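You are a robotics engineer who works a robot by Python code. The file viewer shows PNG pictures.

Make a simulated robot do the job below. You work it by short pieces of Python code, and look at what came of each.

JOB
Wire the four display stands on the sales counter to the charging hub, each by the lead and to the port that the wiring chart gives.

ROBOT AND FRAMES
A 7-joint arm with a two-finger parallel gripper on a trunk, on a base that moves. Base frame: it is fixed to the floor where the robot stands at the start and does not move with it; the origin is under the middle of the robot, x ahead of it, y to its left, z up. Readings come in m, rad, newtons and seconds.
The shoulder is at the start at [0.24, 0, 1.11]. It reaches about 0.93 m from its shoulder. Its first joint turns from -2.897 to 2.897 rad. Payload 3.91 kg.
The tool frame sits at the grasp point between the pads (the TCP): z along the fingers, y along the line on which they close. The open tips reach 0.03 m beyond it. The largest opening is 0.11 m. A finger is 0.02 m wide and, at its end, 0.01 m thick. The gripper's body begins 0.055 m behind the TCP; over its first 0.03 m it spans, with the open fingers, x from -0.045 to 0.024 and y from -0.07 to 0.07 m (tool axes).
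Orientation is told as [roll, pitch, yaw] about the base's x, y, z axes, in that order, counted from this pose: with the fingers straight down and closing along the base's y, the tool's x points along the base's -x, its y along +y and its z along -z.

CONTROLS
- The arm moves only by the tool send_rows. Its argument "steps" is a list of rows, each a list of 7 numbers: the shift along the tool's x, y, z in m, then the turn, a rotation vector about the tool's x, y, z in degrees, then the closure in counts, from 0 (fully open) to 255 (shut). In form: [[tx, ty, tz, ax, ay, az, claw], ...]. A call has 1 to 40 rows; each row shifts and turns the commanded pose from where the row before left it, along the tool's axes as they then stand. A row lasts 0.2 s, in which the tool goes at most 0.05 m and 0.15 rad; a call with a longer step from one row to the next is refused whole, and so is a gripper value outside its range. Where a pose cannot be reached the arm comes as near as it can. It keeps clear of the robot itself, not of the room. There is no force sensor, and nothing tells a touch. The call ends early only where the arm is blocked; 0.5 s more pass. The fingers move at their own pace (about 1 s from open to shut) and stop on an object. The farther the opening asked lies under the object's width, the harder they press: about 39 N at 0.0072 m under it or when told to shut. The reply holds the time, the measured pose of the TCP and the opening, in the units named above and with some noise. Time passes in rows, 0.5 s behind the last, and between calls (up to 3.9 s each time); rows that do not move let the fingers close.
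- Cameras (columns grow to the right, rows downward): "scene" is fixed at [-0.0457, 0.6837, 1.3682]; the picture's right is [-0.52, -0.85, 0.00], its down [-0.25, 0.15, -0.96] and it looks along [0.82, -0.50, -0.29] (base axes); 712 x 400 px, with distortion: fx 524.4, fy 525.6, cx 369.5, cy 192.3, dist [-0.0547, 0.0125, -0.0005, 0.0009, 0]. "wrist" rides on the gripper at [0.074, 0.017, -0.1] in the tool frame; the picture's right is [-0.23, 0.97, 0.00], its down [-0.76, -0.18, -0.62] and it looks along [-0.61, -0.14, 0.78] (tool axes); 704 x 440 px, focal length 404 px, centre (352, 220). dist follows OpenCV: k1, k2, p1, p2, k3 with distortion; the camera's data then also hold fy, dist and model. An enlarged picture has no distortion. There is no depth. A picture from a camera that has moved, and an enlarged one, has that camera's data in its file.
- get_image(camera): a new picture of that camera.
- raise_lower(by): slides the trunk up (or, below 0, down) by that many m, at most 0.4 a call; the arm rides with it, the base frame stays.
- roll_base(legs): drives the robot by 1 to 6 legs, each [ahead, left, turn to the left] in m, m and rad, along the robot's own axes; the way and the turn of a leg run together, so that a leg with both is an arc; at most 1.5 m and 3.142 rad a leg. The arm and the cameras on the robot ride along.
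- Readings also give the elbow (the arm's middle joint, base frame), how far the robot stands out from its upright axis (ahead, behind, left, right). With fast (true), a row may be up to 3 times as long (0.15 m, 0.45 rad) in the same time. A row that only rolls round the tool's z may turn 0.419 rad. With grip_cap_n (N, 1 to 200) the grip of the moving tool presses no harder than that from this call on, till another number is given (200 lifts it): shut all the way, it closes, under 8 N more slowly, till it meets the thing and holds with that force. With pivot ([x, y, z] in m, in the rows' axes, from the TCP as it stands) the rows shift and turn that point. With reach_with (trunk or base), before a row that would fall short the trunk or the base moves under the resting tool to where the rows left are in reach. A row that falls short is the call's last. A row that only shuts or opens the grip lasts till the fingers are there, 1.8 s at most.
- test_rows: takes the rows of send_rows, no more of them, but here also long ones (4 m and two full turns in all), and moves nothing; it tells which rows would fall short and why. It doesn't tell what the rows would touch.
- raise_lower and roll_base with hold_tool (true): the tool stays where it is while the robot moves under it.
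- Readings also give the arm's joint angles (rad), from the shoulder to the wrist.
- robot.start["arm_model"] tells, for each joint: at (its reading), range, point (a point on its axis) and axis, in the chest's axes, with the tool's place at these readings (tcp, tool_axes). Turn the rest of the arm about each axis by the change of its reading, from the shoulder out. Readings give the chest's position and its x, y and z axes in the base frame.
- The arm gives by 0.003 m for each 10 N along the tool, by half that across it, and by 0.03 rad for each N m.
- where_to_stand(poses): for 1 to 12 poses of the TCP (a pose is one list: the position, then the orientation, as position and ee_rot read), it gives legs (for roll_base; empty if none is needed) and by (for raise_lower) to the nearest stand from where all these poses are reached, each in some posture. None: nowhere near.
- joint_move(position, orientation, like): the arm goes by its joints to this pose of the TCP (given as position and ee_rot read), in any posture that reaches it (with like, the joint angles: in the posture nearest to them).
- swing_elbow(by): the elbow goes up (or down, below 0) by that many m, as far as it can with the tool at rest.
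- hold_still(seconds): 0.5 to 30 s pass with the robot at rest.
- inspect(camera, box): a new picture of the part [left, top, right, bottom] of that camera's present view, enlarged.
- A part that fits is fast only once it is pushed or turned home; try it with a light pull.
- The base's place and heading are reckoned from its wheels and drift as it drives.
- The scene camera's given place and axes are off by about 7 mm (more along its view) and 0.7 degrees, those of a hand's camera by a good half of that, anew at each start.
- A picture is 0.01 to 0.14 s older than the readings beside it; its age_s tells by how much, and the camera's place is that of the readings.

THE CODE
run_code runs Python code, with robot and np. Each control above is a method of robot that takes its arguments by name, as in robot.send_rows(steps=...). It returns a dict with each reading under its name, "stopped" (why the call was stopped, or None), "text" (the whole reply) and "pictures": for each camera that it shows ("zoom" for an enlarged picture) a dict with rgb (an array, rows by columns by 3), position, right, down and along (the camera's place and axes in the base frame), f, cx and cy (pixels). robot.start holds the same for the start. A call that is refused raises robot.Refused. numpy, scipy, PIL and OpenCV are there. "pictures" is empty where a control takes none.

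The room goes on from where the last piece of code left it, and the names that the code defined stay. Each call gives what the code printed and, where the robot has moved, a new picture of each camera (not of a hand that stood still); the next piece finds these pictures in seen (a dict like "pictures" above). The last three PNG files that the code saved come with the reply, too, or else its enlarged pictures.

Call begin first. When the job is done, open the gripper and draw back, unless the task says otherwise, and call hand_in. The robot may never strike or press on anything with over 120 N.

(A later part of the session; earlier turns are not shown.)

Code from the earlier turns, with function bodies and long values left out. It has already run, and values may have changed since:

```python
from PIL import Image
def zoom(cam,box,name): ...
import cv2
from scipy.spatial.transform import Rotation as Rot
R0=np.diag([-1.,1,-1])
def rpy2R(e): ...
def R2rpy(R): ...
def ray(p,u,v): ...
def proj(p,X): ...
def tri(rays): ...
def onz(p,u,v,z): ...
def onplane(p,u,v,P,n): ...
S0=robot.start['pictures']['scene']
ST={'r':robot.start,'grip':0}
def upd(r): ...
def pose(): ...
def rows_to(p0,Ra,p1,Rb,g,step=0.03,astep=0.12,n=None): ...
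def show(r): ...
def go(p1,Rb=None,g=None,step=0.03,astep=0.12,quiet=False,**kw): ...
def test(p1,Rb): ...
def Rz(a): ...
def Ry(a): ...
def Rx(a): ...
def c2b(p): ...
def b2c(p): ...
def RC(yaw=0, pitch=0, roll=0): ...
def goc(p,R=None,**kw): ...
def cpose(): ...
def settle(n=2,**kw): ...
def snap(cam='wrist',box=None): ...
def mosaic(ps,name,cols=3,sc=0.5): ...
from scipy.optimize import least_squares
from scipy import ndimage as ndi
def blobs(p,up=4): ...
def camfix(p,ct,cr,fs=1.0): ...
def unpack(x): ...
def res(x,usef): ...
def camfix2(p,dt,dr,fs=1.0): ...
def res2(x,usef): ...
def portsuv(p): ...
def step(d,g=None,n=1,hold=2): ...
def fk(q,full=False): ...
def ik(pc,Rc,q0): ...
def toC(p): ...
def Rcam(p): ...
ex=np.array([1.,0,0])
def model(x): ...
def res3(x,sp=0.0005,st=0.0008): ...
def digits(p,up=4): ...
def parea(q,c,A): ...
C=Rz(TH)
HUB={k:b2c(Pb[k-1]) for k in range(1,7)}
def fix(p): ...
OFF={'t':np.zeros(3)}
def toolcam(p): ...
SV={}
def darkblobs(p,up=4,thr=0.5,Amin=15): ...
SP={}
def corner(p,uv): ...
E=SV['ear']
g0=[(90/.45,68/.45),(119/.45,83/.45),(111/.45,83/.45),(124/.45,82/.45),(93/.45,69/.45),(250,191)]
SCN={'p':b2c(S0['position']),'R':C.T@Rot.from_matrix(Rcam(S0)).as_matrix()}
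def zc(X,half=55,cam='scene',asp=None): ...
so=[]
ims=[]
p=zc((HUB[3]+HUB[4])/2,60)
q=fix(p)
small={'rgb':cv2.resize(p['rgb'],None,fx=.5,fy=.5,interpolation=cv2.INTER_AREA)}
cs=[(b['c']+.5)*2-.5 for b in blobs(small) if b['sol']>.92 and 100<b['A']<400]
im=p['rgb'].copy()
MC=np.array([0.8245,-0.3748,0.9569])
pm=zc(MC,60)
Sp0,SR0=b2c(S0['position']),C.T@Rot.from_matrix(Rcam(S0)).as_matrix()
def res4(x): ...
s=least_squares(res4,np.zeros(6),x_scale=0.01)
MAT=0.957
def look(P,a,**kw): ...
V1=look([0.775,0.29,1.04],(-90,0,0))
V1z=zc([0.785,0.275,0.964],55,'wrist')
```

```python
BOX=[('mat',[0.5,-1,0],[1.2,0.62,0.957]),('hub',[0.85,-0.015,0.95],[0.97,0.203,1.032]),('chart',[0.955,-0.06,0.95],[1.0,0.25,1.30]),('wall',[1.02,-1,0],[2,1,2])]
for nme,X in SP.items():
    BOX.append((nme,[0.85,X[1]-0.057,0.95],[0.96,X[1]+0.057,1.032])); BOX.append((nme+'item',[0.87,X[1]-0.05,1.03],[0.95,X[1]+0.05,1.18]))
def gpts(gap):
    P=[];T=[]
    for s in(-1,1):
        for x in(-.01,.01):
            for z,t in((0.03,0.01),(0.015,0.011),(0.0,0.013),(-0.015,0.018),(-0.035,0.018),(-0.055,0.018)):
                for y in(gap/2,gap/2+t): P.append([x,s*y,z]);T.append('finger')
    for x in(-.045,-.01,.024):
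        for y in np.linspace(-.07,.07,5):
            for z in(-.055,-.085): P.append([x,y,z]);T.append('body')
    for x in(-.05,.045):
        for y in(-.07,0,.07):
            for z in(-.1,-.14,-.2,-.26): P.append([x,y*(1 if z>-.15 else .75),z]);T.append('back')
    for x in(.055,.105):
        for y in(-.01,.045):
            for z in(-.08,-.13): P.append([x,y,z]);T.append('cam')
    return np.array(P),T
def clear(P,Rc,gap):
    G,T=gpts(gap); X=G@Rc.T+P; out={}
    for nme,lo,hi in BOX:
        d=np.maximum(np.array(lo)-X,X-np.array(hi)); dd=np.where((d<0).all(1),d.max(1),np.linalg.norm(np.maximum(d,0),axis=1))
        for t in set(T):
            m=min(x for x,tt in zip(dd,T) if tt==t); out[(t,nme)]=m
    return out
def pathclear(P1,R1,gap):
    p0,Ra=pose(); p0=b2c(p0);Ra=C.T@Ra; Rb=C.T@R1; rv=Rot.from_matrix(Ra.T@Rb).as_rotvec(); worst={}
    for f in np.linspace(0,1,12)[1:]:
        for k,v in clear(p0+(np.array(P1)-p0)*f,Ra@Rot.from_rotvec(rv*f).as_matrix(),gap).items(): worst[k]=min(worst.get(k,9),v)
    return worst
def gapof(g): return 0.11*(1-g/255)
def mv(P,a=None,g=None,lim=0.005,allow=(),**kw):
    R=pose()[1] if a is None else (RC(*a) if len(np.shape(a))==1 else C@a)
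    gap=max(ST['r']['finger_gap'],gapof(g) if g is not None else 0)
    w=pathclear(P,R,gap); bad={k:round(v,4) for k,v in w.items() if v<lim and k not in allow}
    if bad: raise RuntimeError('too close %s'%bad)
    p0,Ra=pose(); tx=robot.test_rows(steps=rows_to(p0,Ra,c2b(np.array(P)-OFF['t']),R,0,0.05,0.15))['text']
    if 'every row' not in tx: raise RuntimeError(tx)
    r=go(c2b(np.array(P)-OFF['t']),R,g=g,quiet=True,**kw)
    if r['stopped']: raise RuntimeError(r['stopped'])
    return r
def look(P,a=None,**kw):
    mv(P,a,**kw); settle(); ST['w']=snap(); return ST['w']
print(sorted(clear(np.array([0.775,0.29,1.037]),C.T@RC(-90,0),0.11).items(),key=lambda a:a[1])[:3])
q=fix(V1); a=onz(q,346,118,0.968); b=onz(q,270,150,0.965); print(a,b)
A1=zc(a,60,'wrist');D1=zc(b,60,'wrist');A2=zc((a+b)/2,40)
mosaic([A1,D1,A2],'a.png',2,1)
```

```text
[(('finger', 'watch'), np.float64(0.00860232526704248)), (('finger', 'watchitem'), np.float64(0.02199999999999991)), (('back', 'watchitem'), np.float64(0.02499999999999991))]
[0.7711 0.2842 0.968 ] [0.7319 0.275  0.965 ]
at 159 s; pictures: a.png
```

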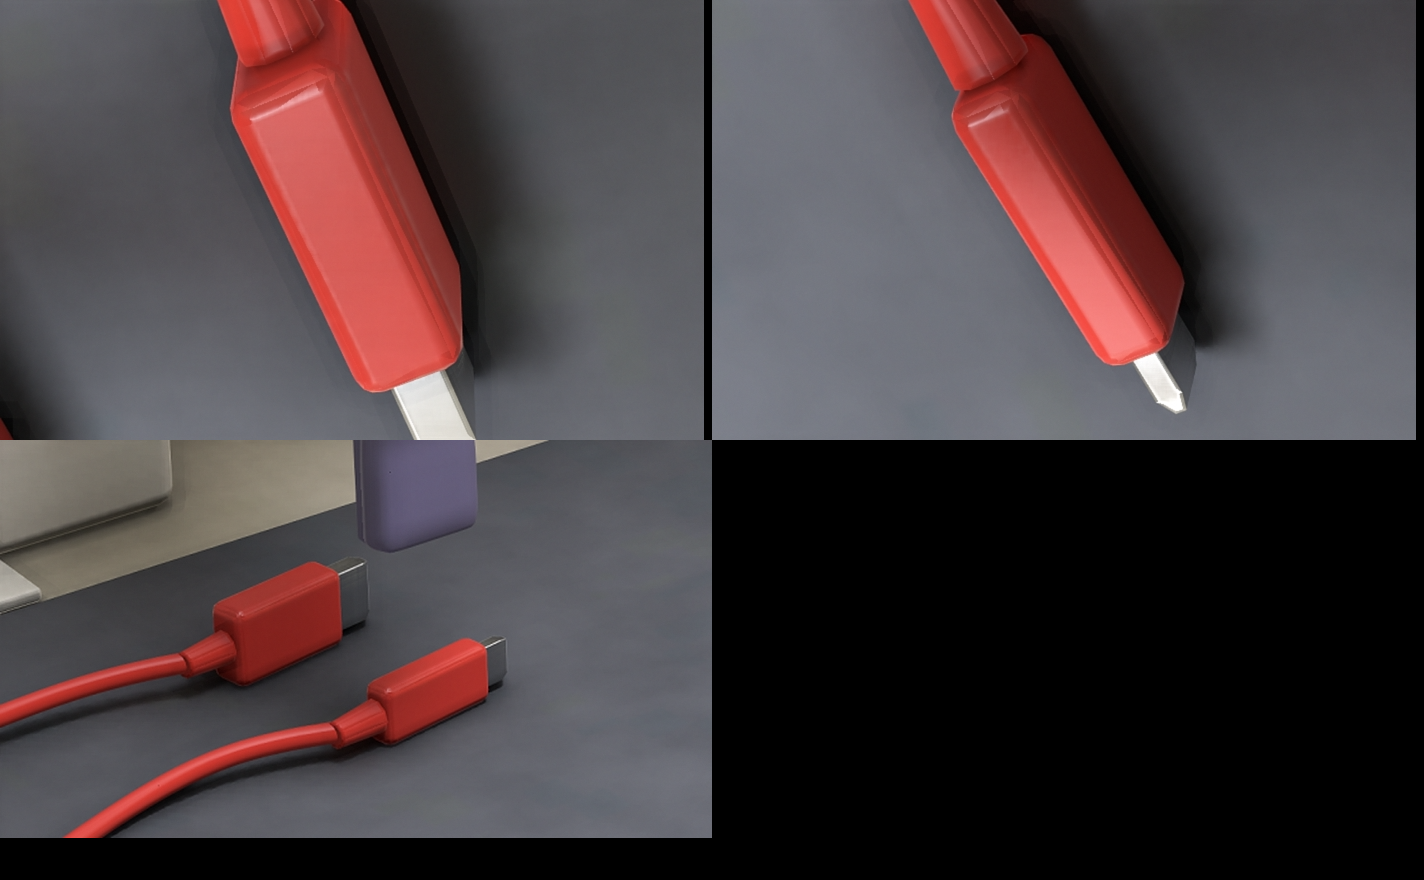

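```python
HUE={'r':0,'y':24,'g':66,'b':110}
def cmask(rgb,col):
    hsv=cv2.cvtColor(cv2.GaussianBlur(rgb,(0,0),0.8),cv2.COLOR_RGB2HSV).astype(int); dh=np.abs((hsv[...,0]-HUE[col]+90)%180-90)
    ch=hsv[...,1]*hsv[...,2]/255
    m=(dh<(12 if col!='g' else 18))&(hsv[...,1]>(85 if col!='b' else 110))&(ch>28)
    m=ndi.binary_opening(ndi.binary_closing(m,iterations=2),iterations=1)
    return m
sph=np.array([[np.cos(a)*np.cos(b),np.sin(a)*np.cos(b),np.sin(b)] for a in np.linspace(0,2*np.pi,16,endpoint=False) for b in np.linspace(-np.pi/2,np.pi/2,9)])
circ=np.array([[0,np.cos(a),np.sin(a)] for a in np.linspace(0,2*np.pi,32,endpoint=False)])
def parts(d):
    L,W,T=d['L'],d['W'],d['T']; r=d.get('r',0.0015)
    if d.get('round'):
        body=np.vstack([circ*(W/2-k)+[s*(L/2-0.0006+k),0,0] for s in(-1,1) for k in(0,0.0006)])
    else:
        body=sph*r+np.where(sph>=0,1,-1)*(np.array([L,W,T])/2-r); body=np.vstack([body]+[np.abs(sph[(sph>=-1e-9).all(1)])*s*r+s*(np.array([L,W,T])/2-r) for s in np.array([[i,j,k] for i in(-1,1) for j in(-1,1) for k in(-1,1)])])
    rel=np.vstack([circ*d.get('r1',0.0034)+[-L/2,0,0],circ*d.get('r2',0.0025)+[-L/2-d.get('lr',0.01),0,0]])
    return body,rel
def metal(d):
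    L=d['L'];l,w,t,c,k=d['ml'],d['mw'],d['mt'],d['mc'],d['mk']
    if d.get('round'): return [circ[::2]*w/2+[L/2,0,0],circ[::2]*w/2+[L/2+l-c,0,0],circ[::2]*(w/2-k)+[L/2+l,0,0]]
    f=lambda x,w,t:np.array([[x,w/2,t/2],[x,-w/2,t/2],[x,-w/2,-t/2],[x,w/2,-t/2]])
    return [f(L/2,w,t),f(L/2+l-c,w,t),f(L/2+l,w-2*k,t-2*k)]
def projN(q,X):
    d=(X-q['position'])@Rcam(q); return d[:,:2]/d[:,2:]*q['f']+[q['cx'],q['cy']]
from scipy.spatial import ConvexHull
def sdist(uv,pts):
    h=ConvexHull(uv); return (pts@h.equations[:,:2].T+h.equations[:,2]).max(1)
def edgepts(p,col,occl=None):
    m=cmask(p['rgb'],col); cs,_=cv2.findContours(m.astype(np.uint8),cv2.RETR_EXTERNAL,cv2.CHAIN_APPROX_NONE)
    pts=np.vstack([c[:,0] for c in cs if len(c)>30]).astype(float); H,W=m.shape
    k=(pts[:,0]>4)&(pts[:,0]<W-5)&(pts[:,1]>4)&(pts[:,1]<H-5)
    if occl is not None: k&=~occl[pts[:,1].astype(int),pts[:,0].astype(int)]
    return pts[k][::2]
def Rplug(yaw,roll,pitch=0): return Rz(yaw)@Ry(pitch)@Rx(roll)
def fitplug(views,col,d,X0,yaw0,roll0,fitd=False,zs=0.0015,verbose=True,rs=5,ps=3):
    qs=[fix(p) for p in views]; E=[edgepts(p,col) for p in views]
    def un(x):
        dd=dict(d)
        if fitd: dd.update(L=x[6],W=x[7],T=x[8] if not d.get('round') else x[7])
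        return x[:3],Rplug(*x[3:6]),dd
    def sd(x,i,pts):
        X,R,dd=un(x); b,rl=parts(dd); q=qs[i]; sc=np.linalg.norm(X-q['position'])/q['f']
        s1=sdist(projN(q,b@R.T+X),pts);s2=sdist(projN(q,rl@R.T+X),pts); return (np.minimum(s1,s2)+0.5)*sc,s1<=s2
    x=np.r_[X0,yaw0,roll0,0,d['L'],d['W'],d['T']]; xp=x.copy(); xs=np.r_[[.001]*3,1,1,1,[.001]*3]
    for gate,fs in((0.007,0.002),(0.004,0.001),(0.002,0.0004),(0.001,0.0002)):
        sel=[]
        for i in range(len(views)):
            s_,isb=sd(x,i,E[i]); sel.append((np.abs(s_)<gate)&(isb|(gate>0.003)))
        def f(x): return np.r_[np.concatenate([sd(x,i,E[i][sel[i]])[0]/fs for i in range(len(views))]),3*(x[2]-xp[2])/zs*0.0002/fs**1*(fs/0.0002),(x[4]-xp[4])/rs*3,x[5]/ps*3,(x[6:]-xp[6:])/0.002]
        s=least_squares(f,x,x_scale=xs,loss='soft_l1'); x=s.x
    X,R,dd=un(x)
    if verbose: print(col,'X',X,'yaw/roll/pitch',np.round(x[3:6],1),'dims',(x[6:] if fitd else ''),'rms mm',round(np.sqrt(np.mean(s.fun[:-6]**2))*.2,3),[int(k.sum()) for k in sel])
    return X,x[3:6],dd
def overlay(p,X,R,d,q=None,im=None):
    q=fix(p) if q is None else q; im=p['rgb'].copy() if im is None else im
    for b in parts(d):
        uv=projN(q,b@R.T+X); h=ConvexHull(uv); cv2.polylines(im,[np.int32(np.round(uv[h.vertices]*8))],True,(0,255,255),1,cv2.LINE_AA,3)
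    if 'ml' in d:
        M=[np.int32(np.round(projN(q,m@R.T+X)*8)) for m in metal(d)]
        for m in M: cv2.polylines(im,[m],True,(255,0,255),1,cv2.LINE_AA,3)
        if not d.get('round'):
            for j in range(4): cv2.polylines(im,[np.array([m[j] for m in M])],False,(255,0,255),1,cv2.LINE_AA,3)
    return im
DA=dict(L=0.026,W=0.017,T=0.009,ml=0.009,mw=0.012,mt=0.0045,mc=0.002,mk=0.0012)
DC=dict(L=0.024,W=0.012,T=0.007,ml=0.006,mw=0.0083,mt=0.0025,mc=0.002,mk=0.0008)
XA,aA,dA=fitplug([A1,A2],'r',DA,np.r_[a[:2],0.9655],-80,90,True)
XD,aD,dD=fitplug([D1,A2],'r',DC,np.r_[b[:2],0.963],-75,90,True)
mosaic([overlay(A1,XA,Rplug(*aA),dA),overlay(D1,XD,Rplug(*aD),dD),overlay(A2,XD,Rplug(*aD),dD,im=overlay(A2,XA,Rplug(*aA),dA)),overlay(V1z,XA,Rplug(*aA),dA)],'a.png',2,1)
```

```text
r X [0.771  0.2857 0.9653] yaw/roll/pitch [-80.1  91.2   0. ] dims [0.0262 0.0161 0.0085] rms mm 0.241 [395, 171]
r X [0.7324 0.2759 0.9632] yaw/roll/pitch [-79.9  90.1  -0.3] dims [0.0254 0.012  0.0066] rms mm 0.241 [332, 144]
at 159 s; pictures: a.png
```

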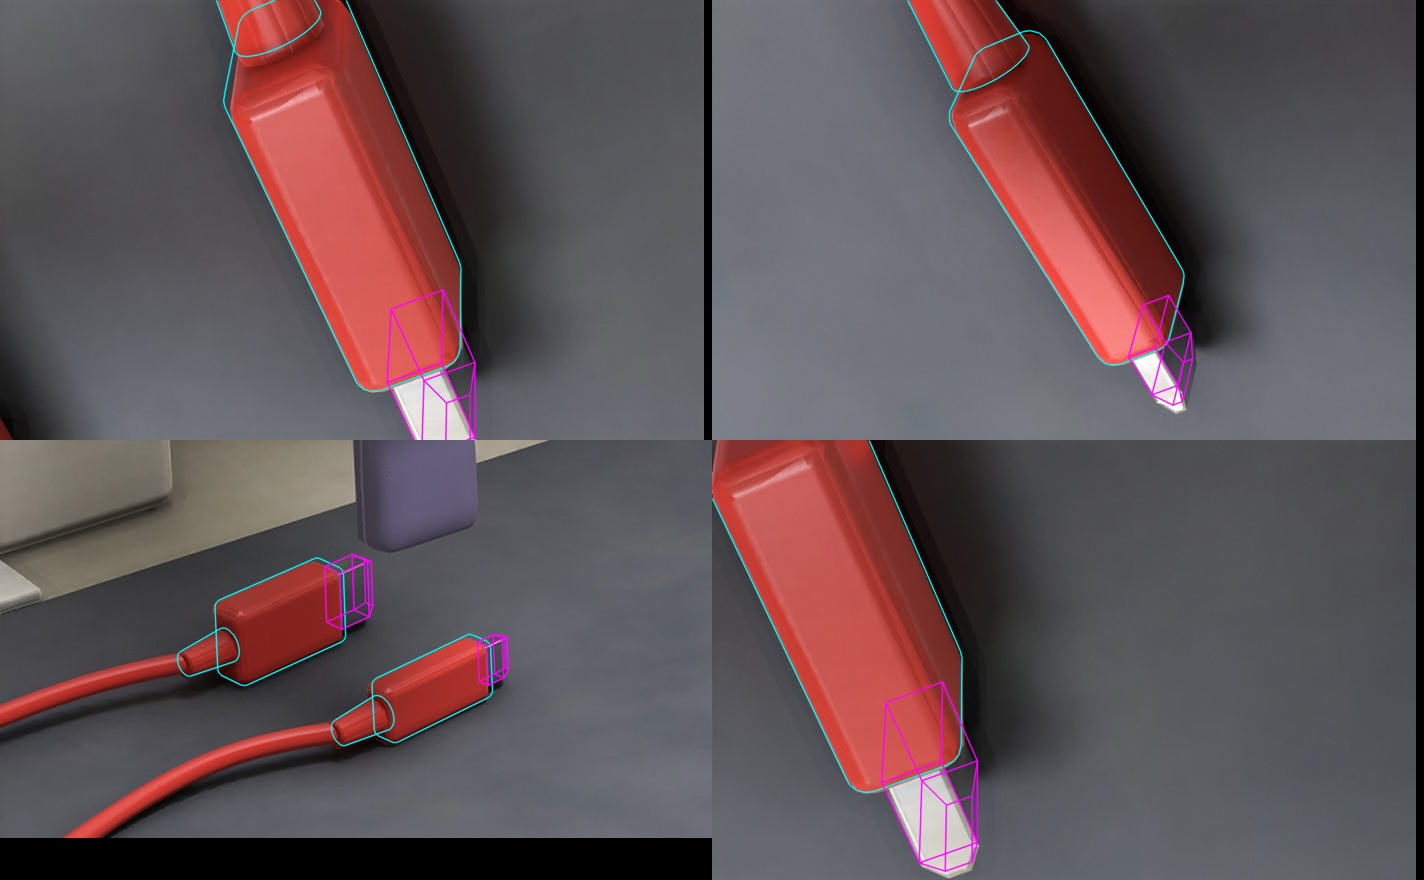

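```python
def grip(g,**kw):
    ST['grip']=g; r=upd(robot.send_rows(steps=[[0,0,0,0,0,0,g]]*3,**kw)); print('gap',r['finger_gap']); return r
def gcount(gap): return int(round(255*(1-gap/0.11)))
def drawf(im,q,gap,TP=np.zeros(3),TR=np.eye(3)):
    for s in(-1,1):
        P=np.array([[.01,s*gap/2,-0.01],[.01,s*gap/2,.03],[-.01,s*gap/2,.03],[-.01,s*gap/2,-0.01]]); Q=np.array([[.01,s*gap/2,.03],[.01,s*(gap/2+.01),.03],[.01,s*(gap/2+.01),.01]])
        for L in(P,Q): cv2.polylines(im,[np.int32(projN(q,L@TR.T+TP)*8)],False,(255,255,0),1,cv2.LINE_AA,3)
    return im
def tz(X,half=60):
    q=toolcam(ST['w']); u,v=proj(q,X); return snap('wrist',[u-half,v-half*440/704,u+half,v+half*440/704])
ims=[]
for gap in (0.012,0.028):
    r=grip(gcount(gap)); ST['w']=snap(); p=tz([0,0,0.02],90); ims.append(drawf(p['rgb'].copy(),toolcam(p),r['finger_gap']))
    q=fix(ST['w']); s_=zc(q['TP']+q['TR']@[0,0,0.02],45); ims.append(drawf(s_['rgb'].copy(),fix(s_),r['finger_gap'],q['TP'],q['TR']))
mosaic(ims,'a.png',2,1)
```

```text
gap 0.0115
gap 0.0276
at 162 s; pictures: scene, wrist, a.png
```

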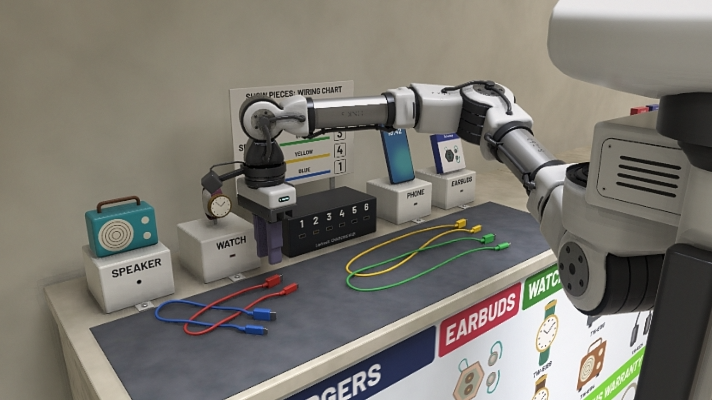

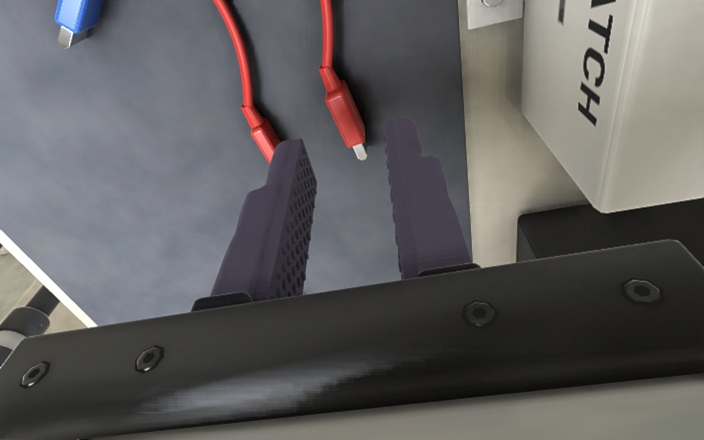

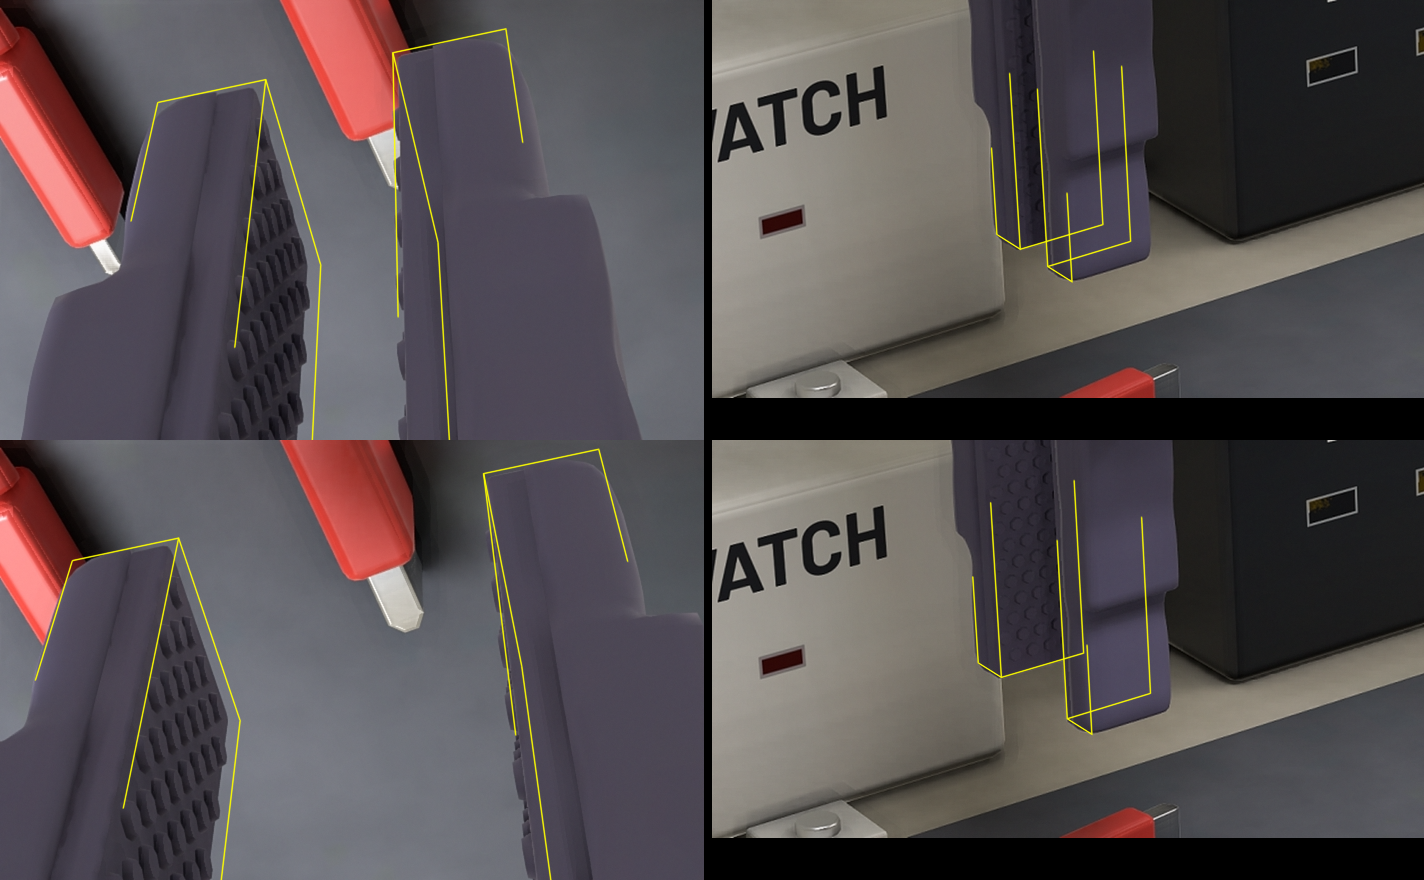

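```python
FM=(('finger','mat'),)
def tool():
    ST['w']=snap(); q=fix(ST['w']); return q['TP'],q['TR']
def eul(Rc): return np.degrees(Rot.from_matrix(Rc@R0.T).as_euler('xyz'))
def rel(dp=(0,0,0),Rnew=None,Rcur=None,step=0.01,hold=2,g=None,**kw):
    "relative move in counter axes from the commanded pose"
    Ra=C.T@pose()[1] if Rcur is None else Rcur
    if g is not None: ST['grip']=g
    rows=rows_to(np.zeros(3),Ra,np.array(dp,float),Ra if Rnew is None else Rnew,ST['grip'],step,0.08)+[[0,0,0,0,0,0,ST['grip']]]*hold
    for i in range(0,len(rows),40):
        r=upd(robot.send_rows(steps=rows[i:i+40],**kw))
        if r['stopped']: print('STOPPED',r['stopped']); break
    return r
def precise(P,Rc,tol=0.0008,n=2):
    for i in range(n+1):
        TP,TR=tool(); e=np.array(P)-TP; ea=np.degrees(Rot.from_matrix(Rc@TR.T).magnitude())
        if (np.linalg.norm(e)<tol and ea<0.4) or i==n: break
        rel(e,Rc,TR)
    print('tool',TP,np.round(eul(TR),2),'err mm',np.round(e*1e3,1))
    return TP,TR
def RT(yaw=0,pitch=0,roll=0): return C.T@RC(yaw,pitch,roll)
P=np.r_[XA[:2],MAT+0.009+0.03]
mv(P+[0,0,0.02],(-80,0,0)); settle(); precise(P+[0,0,0.02],RT(-80))
rel([0,0,-0.02]); precise(P,RT(-80))
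mosaic([tz([0,0,0.03],80),zc(XA,45)],'a.png',2,1)
```

```text
tool [0.7709 0.2867 1.0176] [ -0.03   0.06 -79.92] err mm [ 0.1 -1.  -1.6]
tool [0.771  0.2861 0.9973] [ -0.05   0.09 -79.94] err mm [ 0.1 -0.4 -1.3]
at 167 s; pictures: scene, wrist, a.png
```

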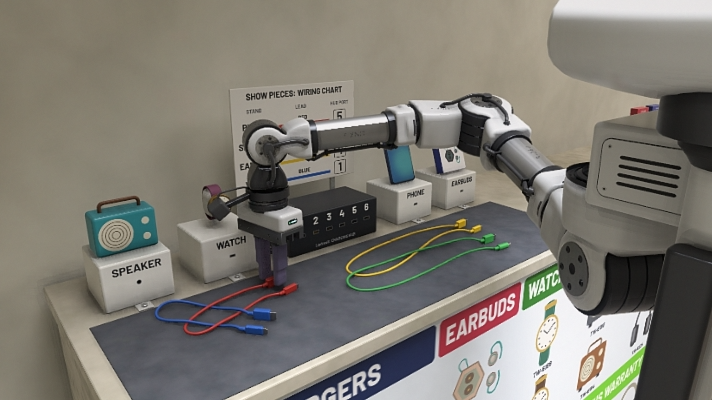

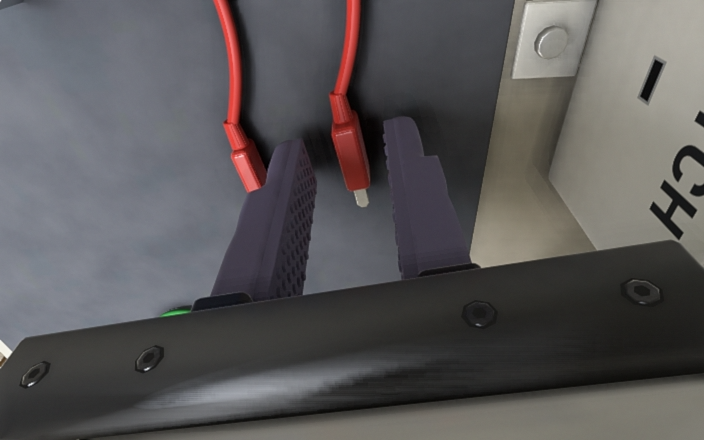

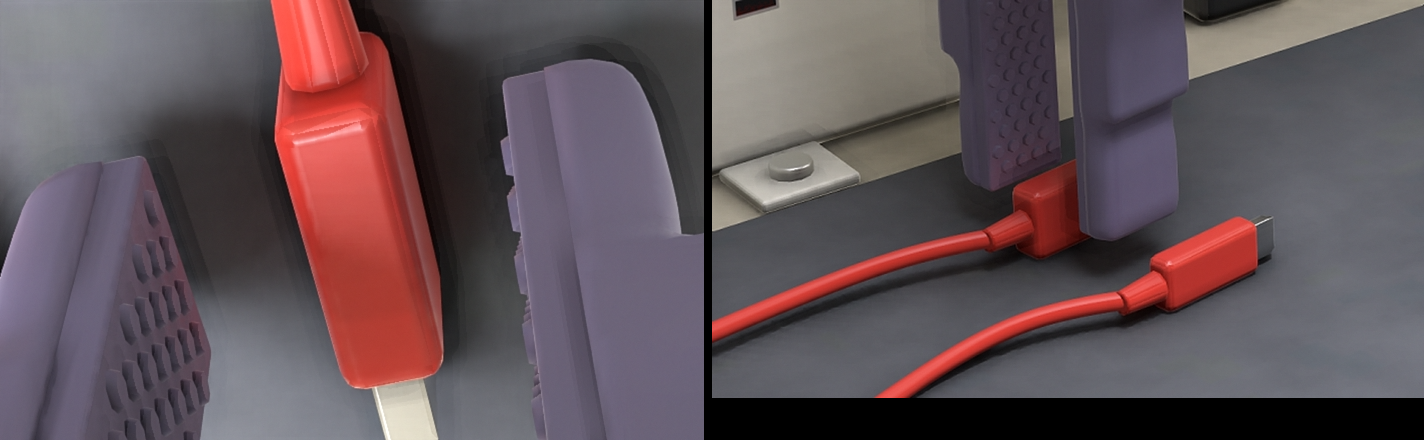

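```python
rel([0,0,-0.002]); print(tool()[0])
grip(255,grip_cap_n=25)
rel([0,0,0.025]); print(tool()[0],ST['r']['finger_gap'])
q=fix(ST['w'])
mosaic([tz([0,0,0.03],80),zc(q['TP']+q['TR']@[0,0,0.03],45)],'a.png',2,1)
```

```text
[0.7704 0.2846 0.9946]
gap 0.0075
[0.7696 0.2865 1.018 ] 0.0075
at 170 s; pictures: scene, wrist, a.png
```

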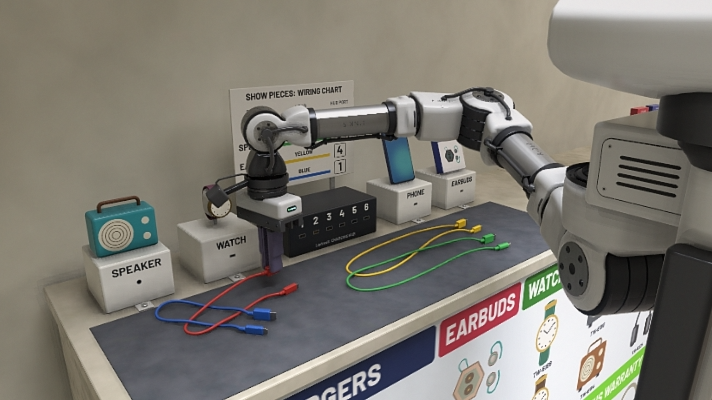

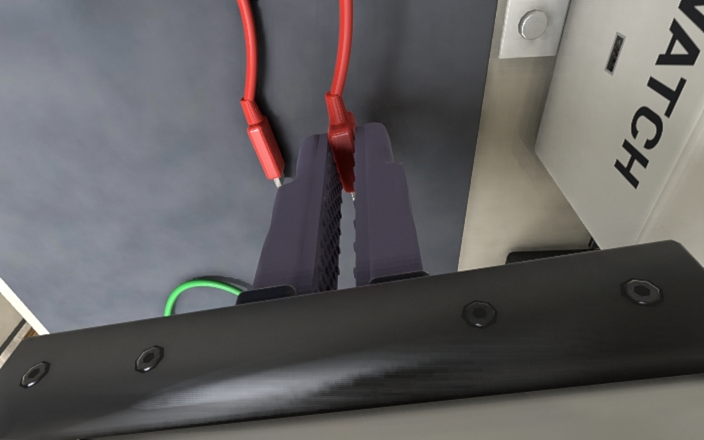

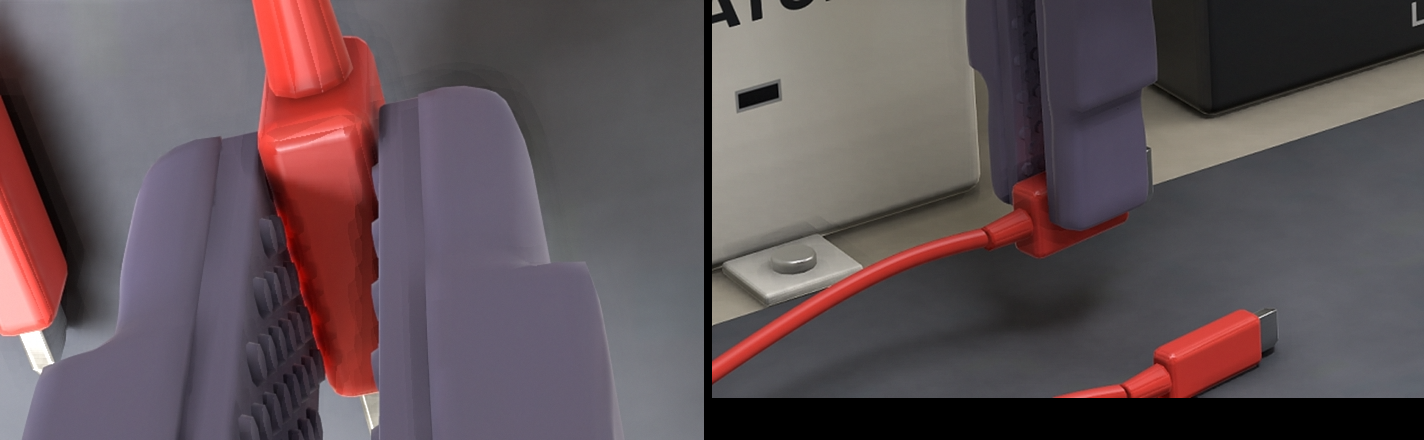

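```python
def sview(box=[100,200,440,380]): return snap('scene',box)
ims=[]
for i in range(4):
    rel([0.002,-0.04,0],step=0.008); ims.append(sview())
print(tool()[0],ST['r']['finger_gap'])
mosaic(ims,'a.png',2,1)
```

```text
[0.7782 0.1271 1.0201] 0.0075
at 177 s; pictures: scene, wrist, a.png
```

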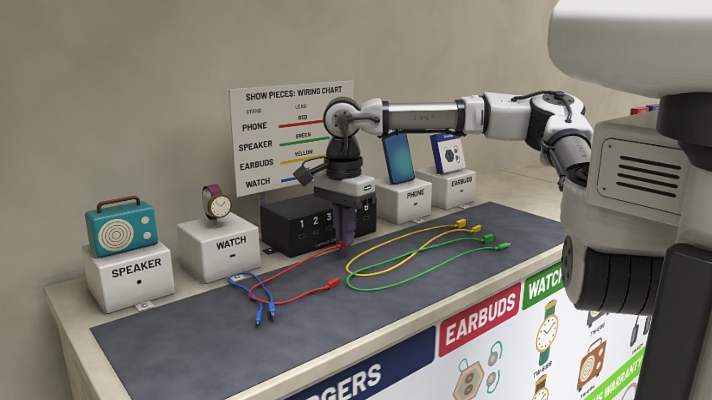

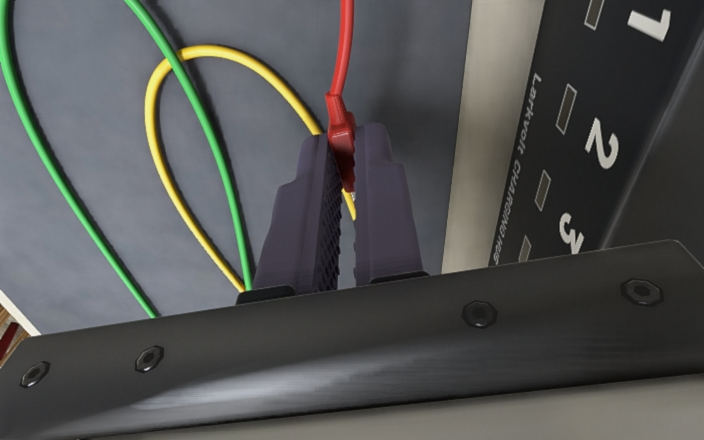

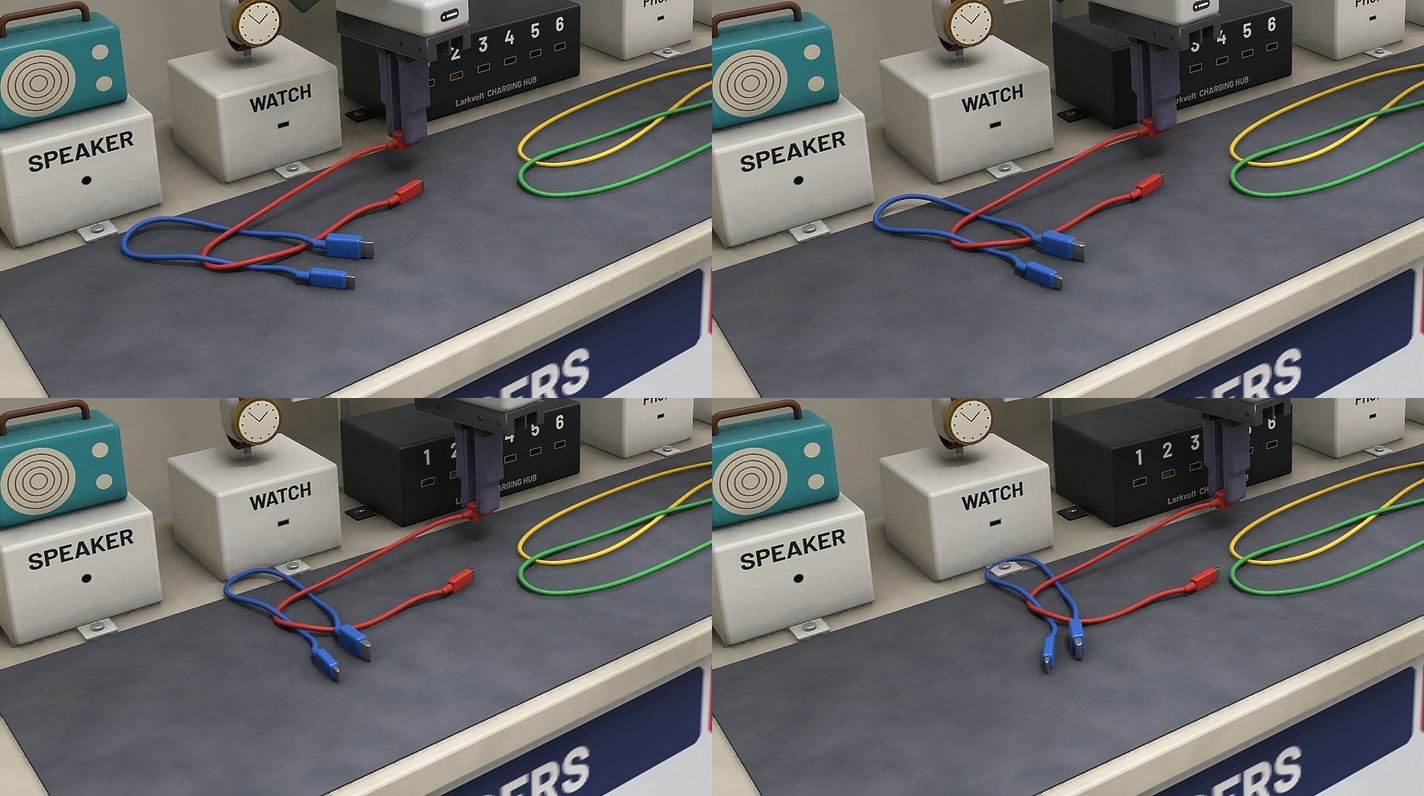

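```python
def aboutTip(Ptip,Rc,zt=0.03): return np.array(Ptip)-Rc@[0,0,zt]
rel([-0.003,0.07,0],step=0.01)
Rr=RT(-80,0,45); print(Rr[:,2])
P=aboutTip([0.775,0.197,MAT+0.025],Rr)
mv(P,Rr,step=0.01,astep=0.06); settle(); print(tool()[0])
q=fix(ST['w'])
mosaic([sview(),zc(q['TP']+q['TR']@[0,0,0.03],45)],'a.png',2,1)
```

```text
[ 0.6964  0.1228 -0.7071]
[0.7549 0.194  1.0034]
at 183 s; pictures: scene, wrist, a.png
```

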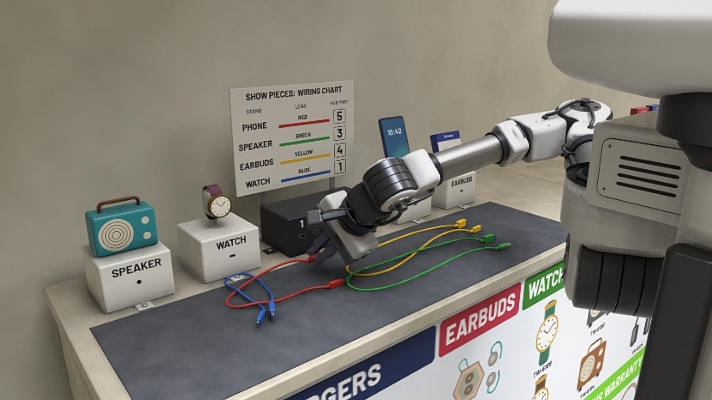

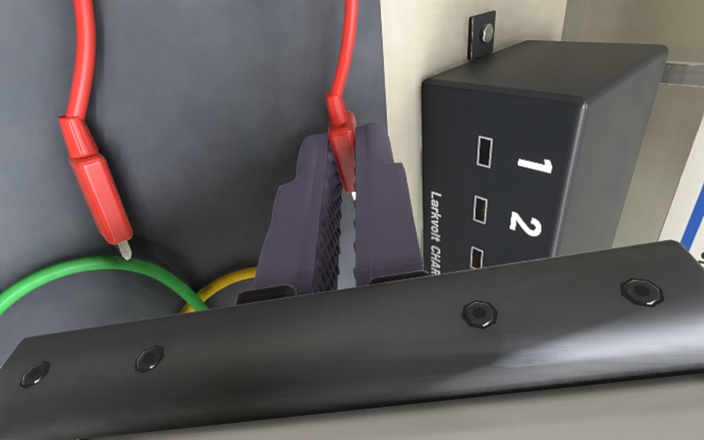

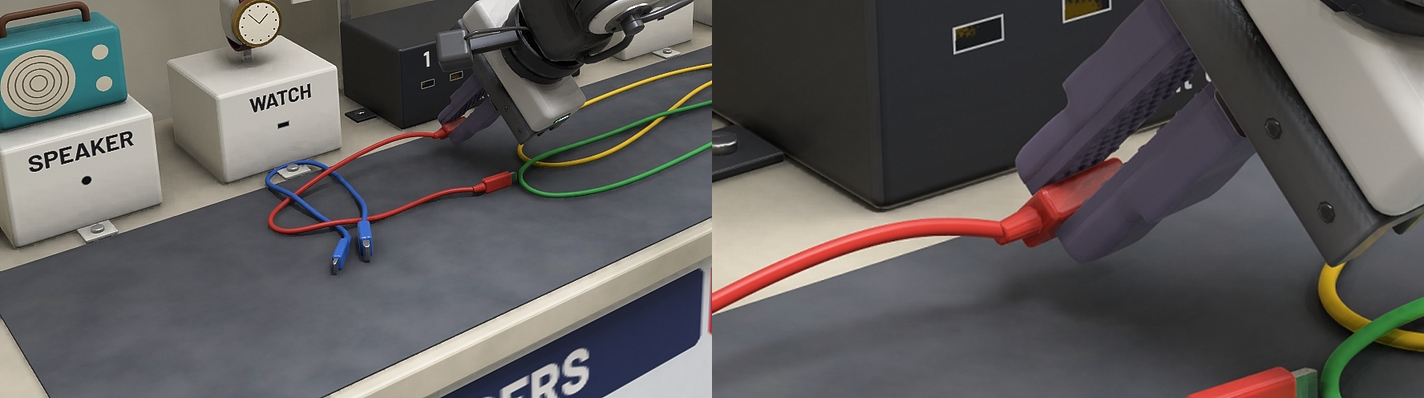

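```python
rel([0,0,-0.012],step=0.004); TP,TR=tool(); print(TP+TR@[0,0,0.03])
Xt=TP+TR@[0,0,0.03]
ims=[zc(Xt,45)]
grip(gcount(0.015)); ims.append(zc(Xt,45))
rel(-0.012*TR[:,2],step=0.003); ims.append(zc(Xt,45))
rel(-0.02*TR[:,2]+[0,0,0.01],step=0.01); ims.append(zc(Xt,45))
mosaic(ims,'a.png',2,1)
```

```text
[0.7752 0.1975 0.9705]
gap 0.0147
at 188 s; pictures: scene, wrist, a.png
```

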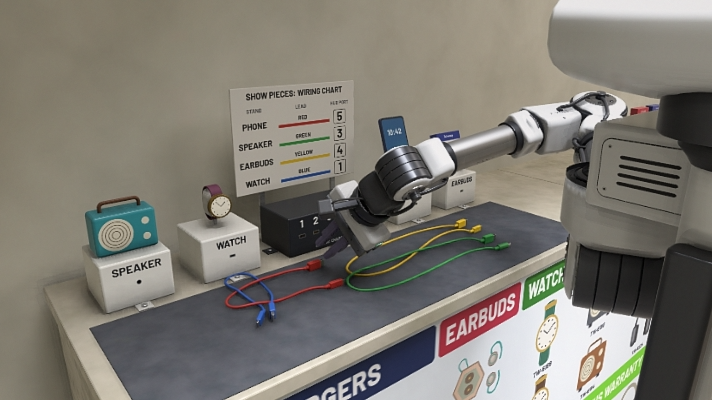

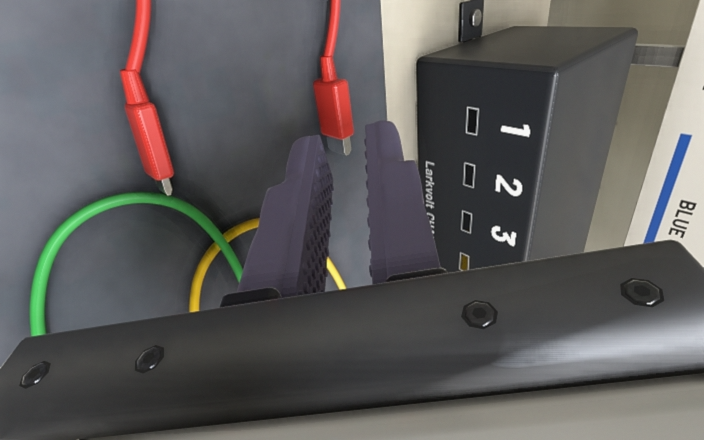

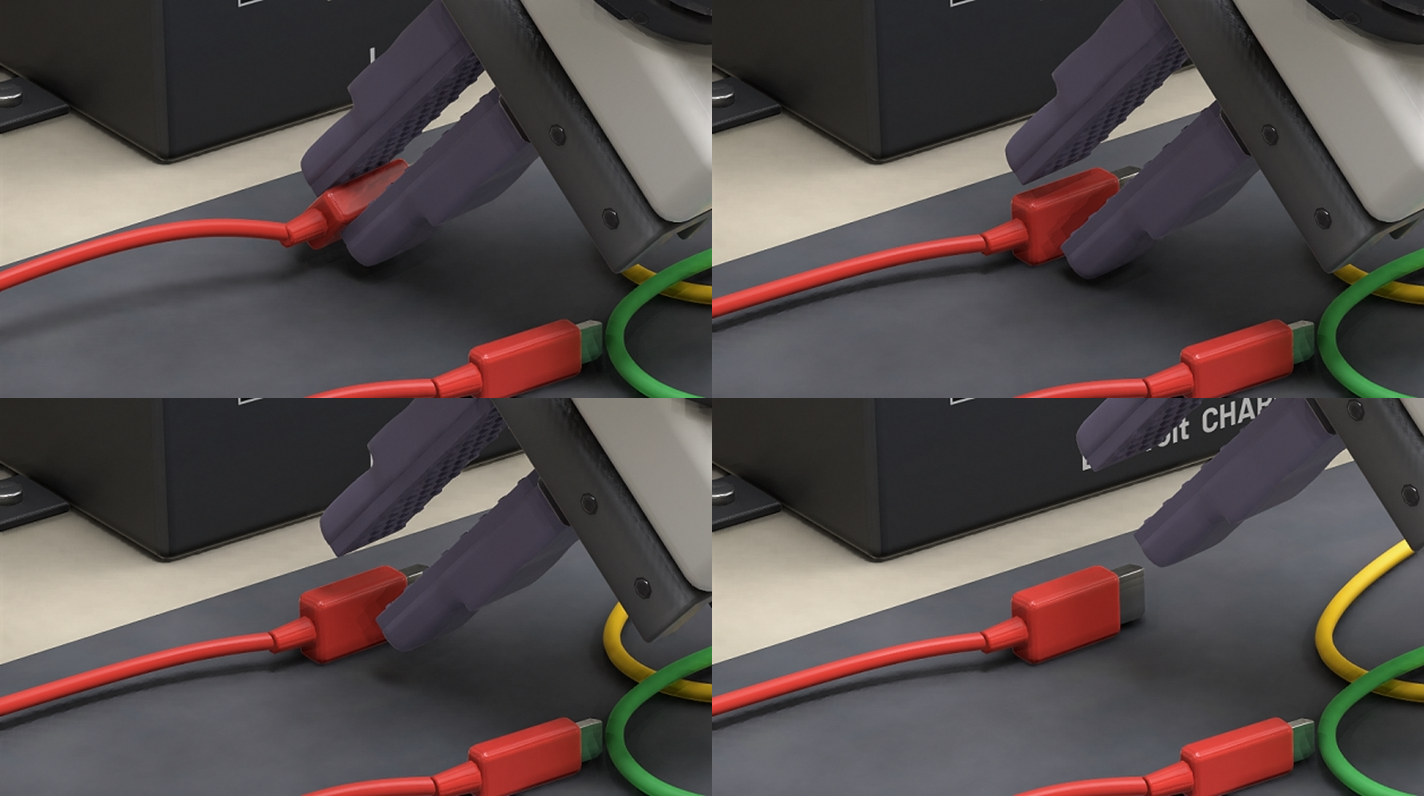

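```python
DA=dict(L=0.025,W=0.016,T=0.008,ml=0.010,mw=0.012,mt=0.0045,mc=0.002,mk=0.0012,r=0.0012)
DC=dict(L=0.025,W=0.012,T=0.0065,ml=0.0068,mw=0.0083,mt=0.0025,mc=0.002,mk=0.0008,r=0.0012)
rel([0,0,0.02]); grip(gcount(0.034))
look([0.778,0.197,1.02],(-82,0,0))
def locate(col,d,Xg,yaw,roll,half=70,**kw):
    p=zc(Xg,half,'wrist'); X,a,_=fitplug([p],col,d,np.array(Xg,float),yaw,roll,zs=0.0002,**kw); return X,a,overlay(p,X,Rplug(*a),d)
X,a,im=locate('r',DA,[0.782,0.198,MAT+0.008],-82,90)
Image.fromarray(im).save('a.png')
```

```text
gap 0.0338
r X [0.7804 0.1943 0.9651] yaw/roll/pitch [-87.9  94.   -3.7] dims  rms mm 0.175 [339]
at 193 s; pictures: scene, wrist, a.png
```

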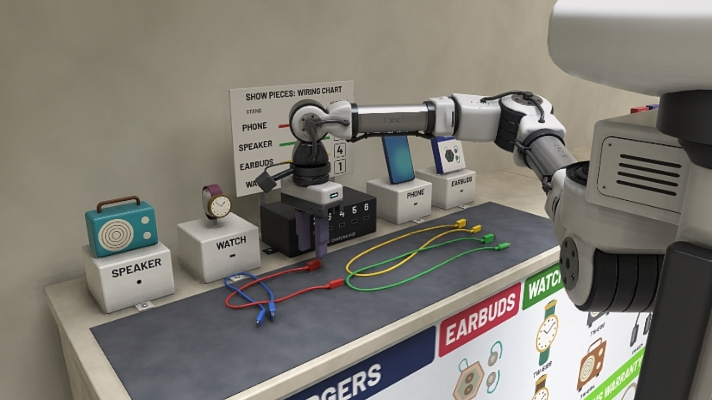

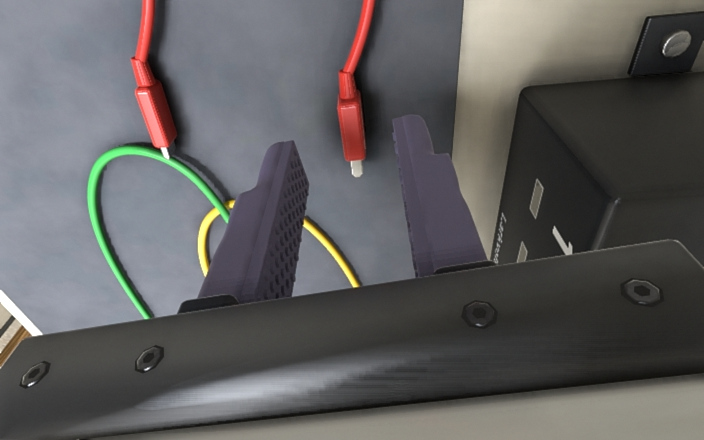

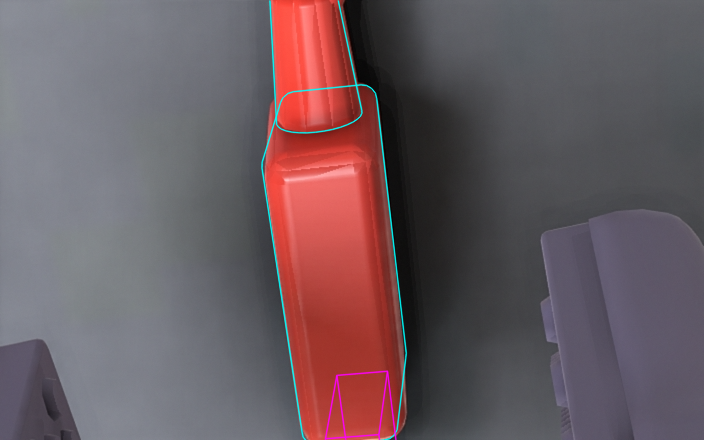

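```python
X,a,im=locate('r',DA,X,-86,90,half=95,rs=0.5,ps=0.5)
yaw=a[0]; Rt=RT(yaw); ydir=Rt[:,1]
gap=ST['r']['finger_gap']
P=np.r_[X[:2],MAT+0.013+0.03]+ydir*(0.004+0.003-gap/2)
rel(P+[0,0,0.01]-tool()[0],Rt); rel([0,0,-0.01]); precise(P,Rt)
ims=[im]
Xv=X-ydir*0.01
for d,dz in((0.010,0),(0.007,0),(0.004,-0.002),(0.002,-0.0025)):
    rel(-ydir*d+[0,0,dz],step=0.002); TP,_=tool(); print((TP-X)@ydir+gap/2,TP[2]-0.03-MAT); ims.append(tz([0,0.008,0.035],90))
ims.append(zc(Xv,45))
mosaic(ims,'a.png',3,0.7)
```

```text
r X [0.7804 0.1943 0.9652] yaw/roll/pitch [-87.8  93.8  -0.1] dims  rms mm 0.185 [285]
tool [0.7716 0.1942 1.0016] [  0.31  -0.01 -87.75] err mm [-1.1 -0.3 -1.6]
-0.0032387350433607555 0.014302897648809432
-0.009354212723317462 0.014203529721940833
-0.01296781735436834 0.011457470506208156
-0.015930921045457888 0.009663315883638224
at 201 s; pictures: scene, wrist, a.png
```

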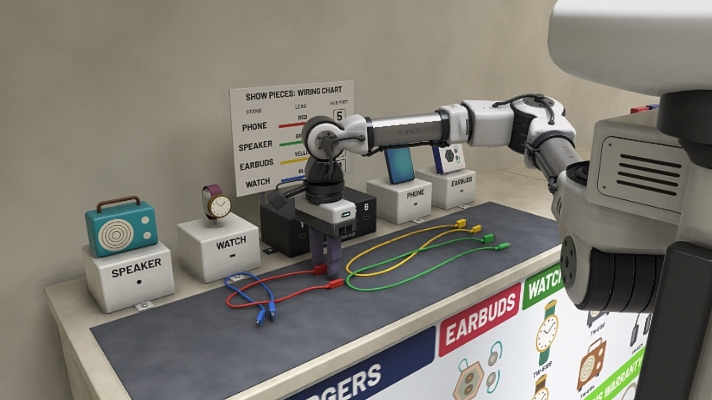

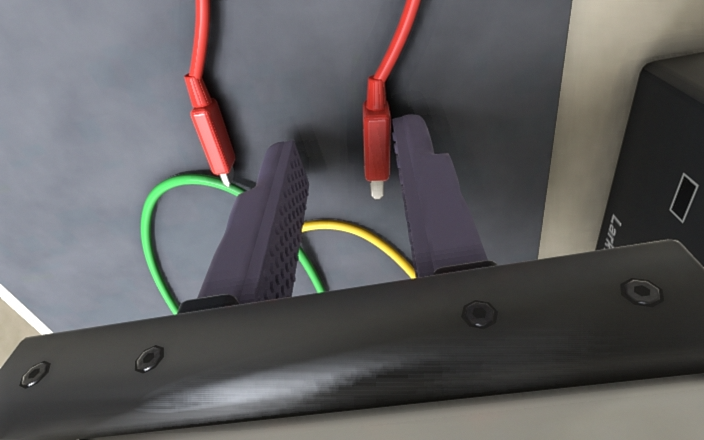

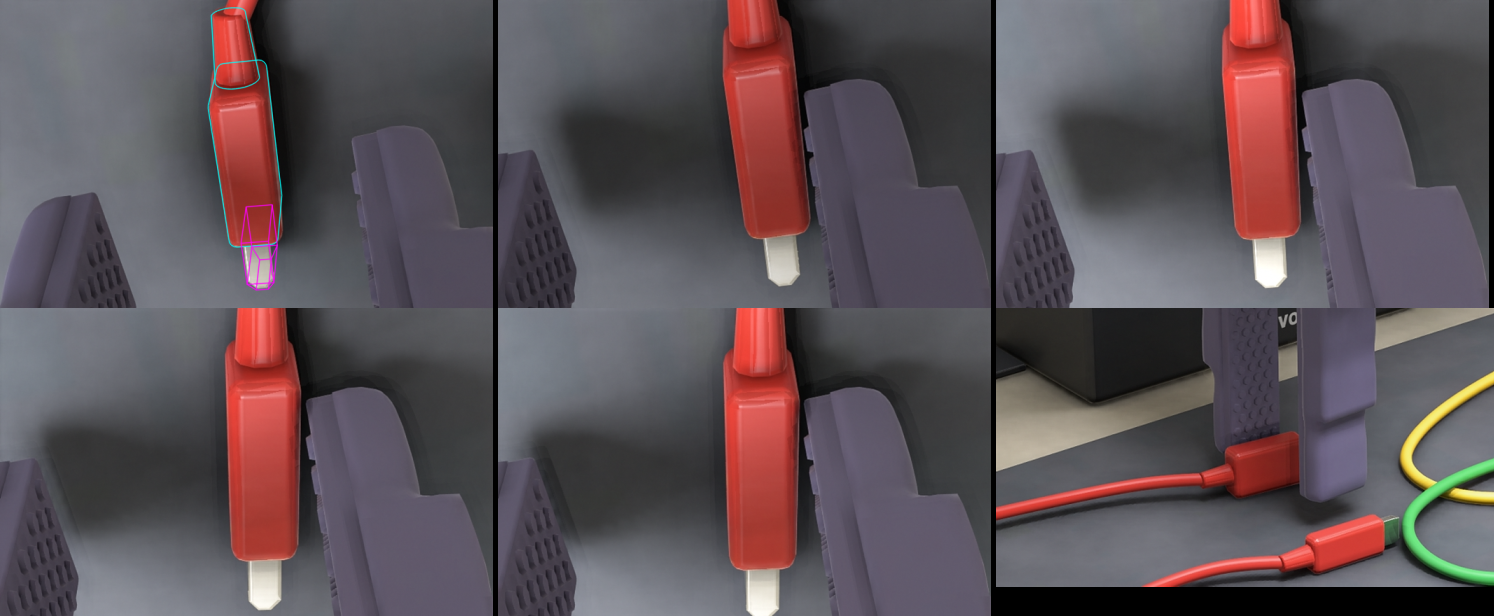

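```python
rel(ydir*0.008+[0,0,0.002],step=0.003); rel([0,0,0.02]); tool()
X,a,im=locate('r',DA,X-ydir*0.021,-95,90,half=95,rs=0.5,ps=0.5)
grip(255)
yaw=a[0]; Rt=RT(yaw,0,14); ydir=RT(yaw)[:,1]
tip=np.r_[X[:2],MAT+0.016+0.001+0.004]
rel(aboutTip(tip+[0,0,0.006],Rt)-tool()[0],Rt); rel([0,0,-0.006]); TP,TR=tool(); print(TP+TR@[0,0,.03]-tip,eul(TR))
mosaic([im,zc(X,40)],'a.png',2,1)
```

```text
r X [0.7595 0.2009 0.9753] yaw/roll/pitch [-98.8  90.    0. ] dims  rms mm 0.206 [306]
gap 0.0
[-0.0012  0.0017  0.0006] [ 13.9172  -0.3677 -98.7826]
at 207 s; pictures: scene, wrist, a.png
```

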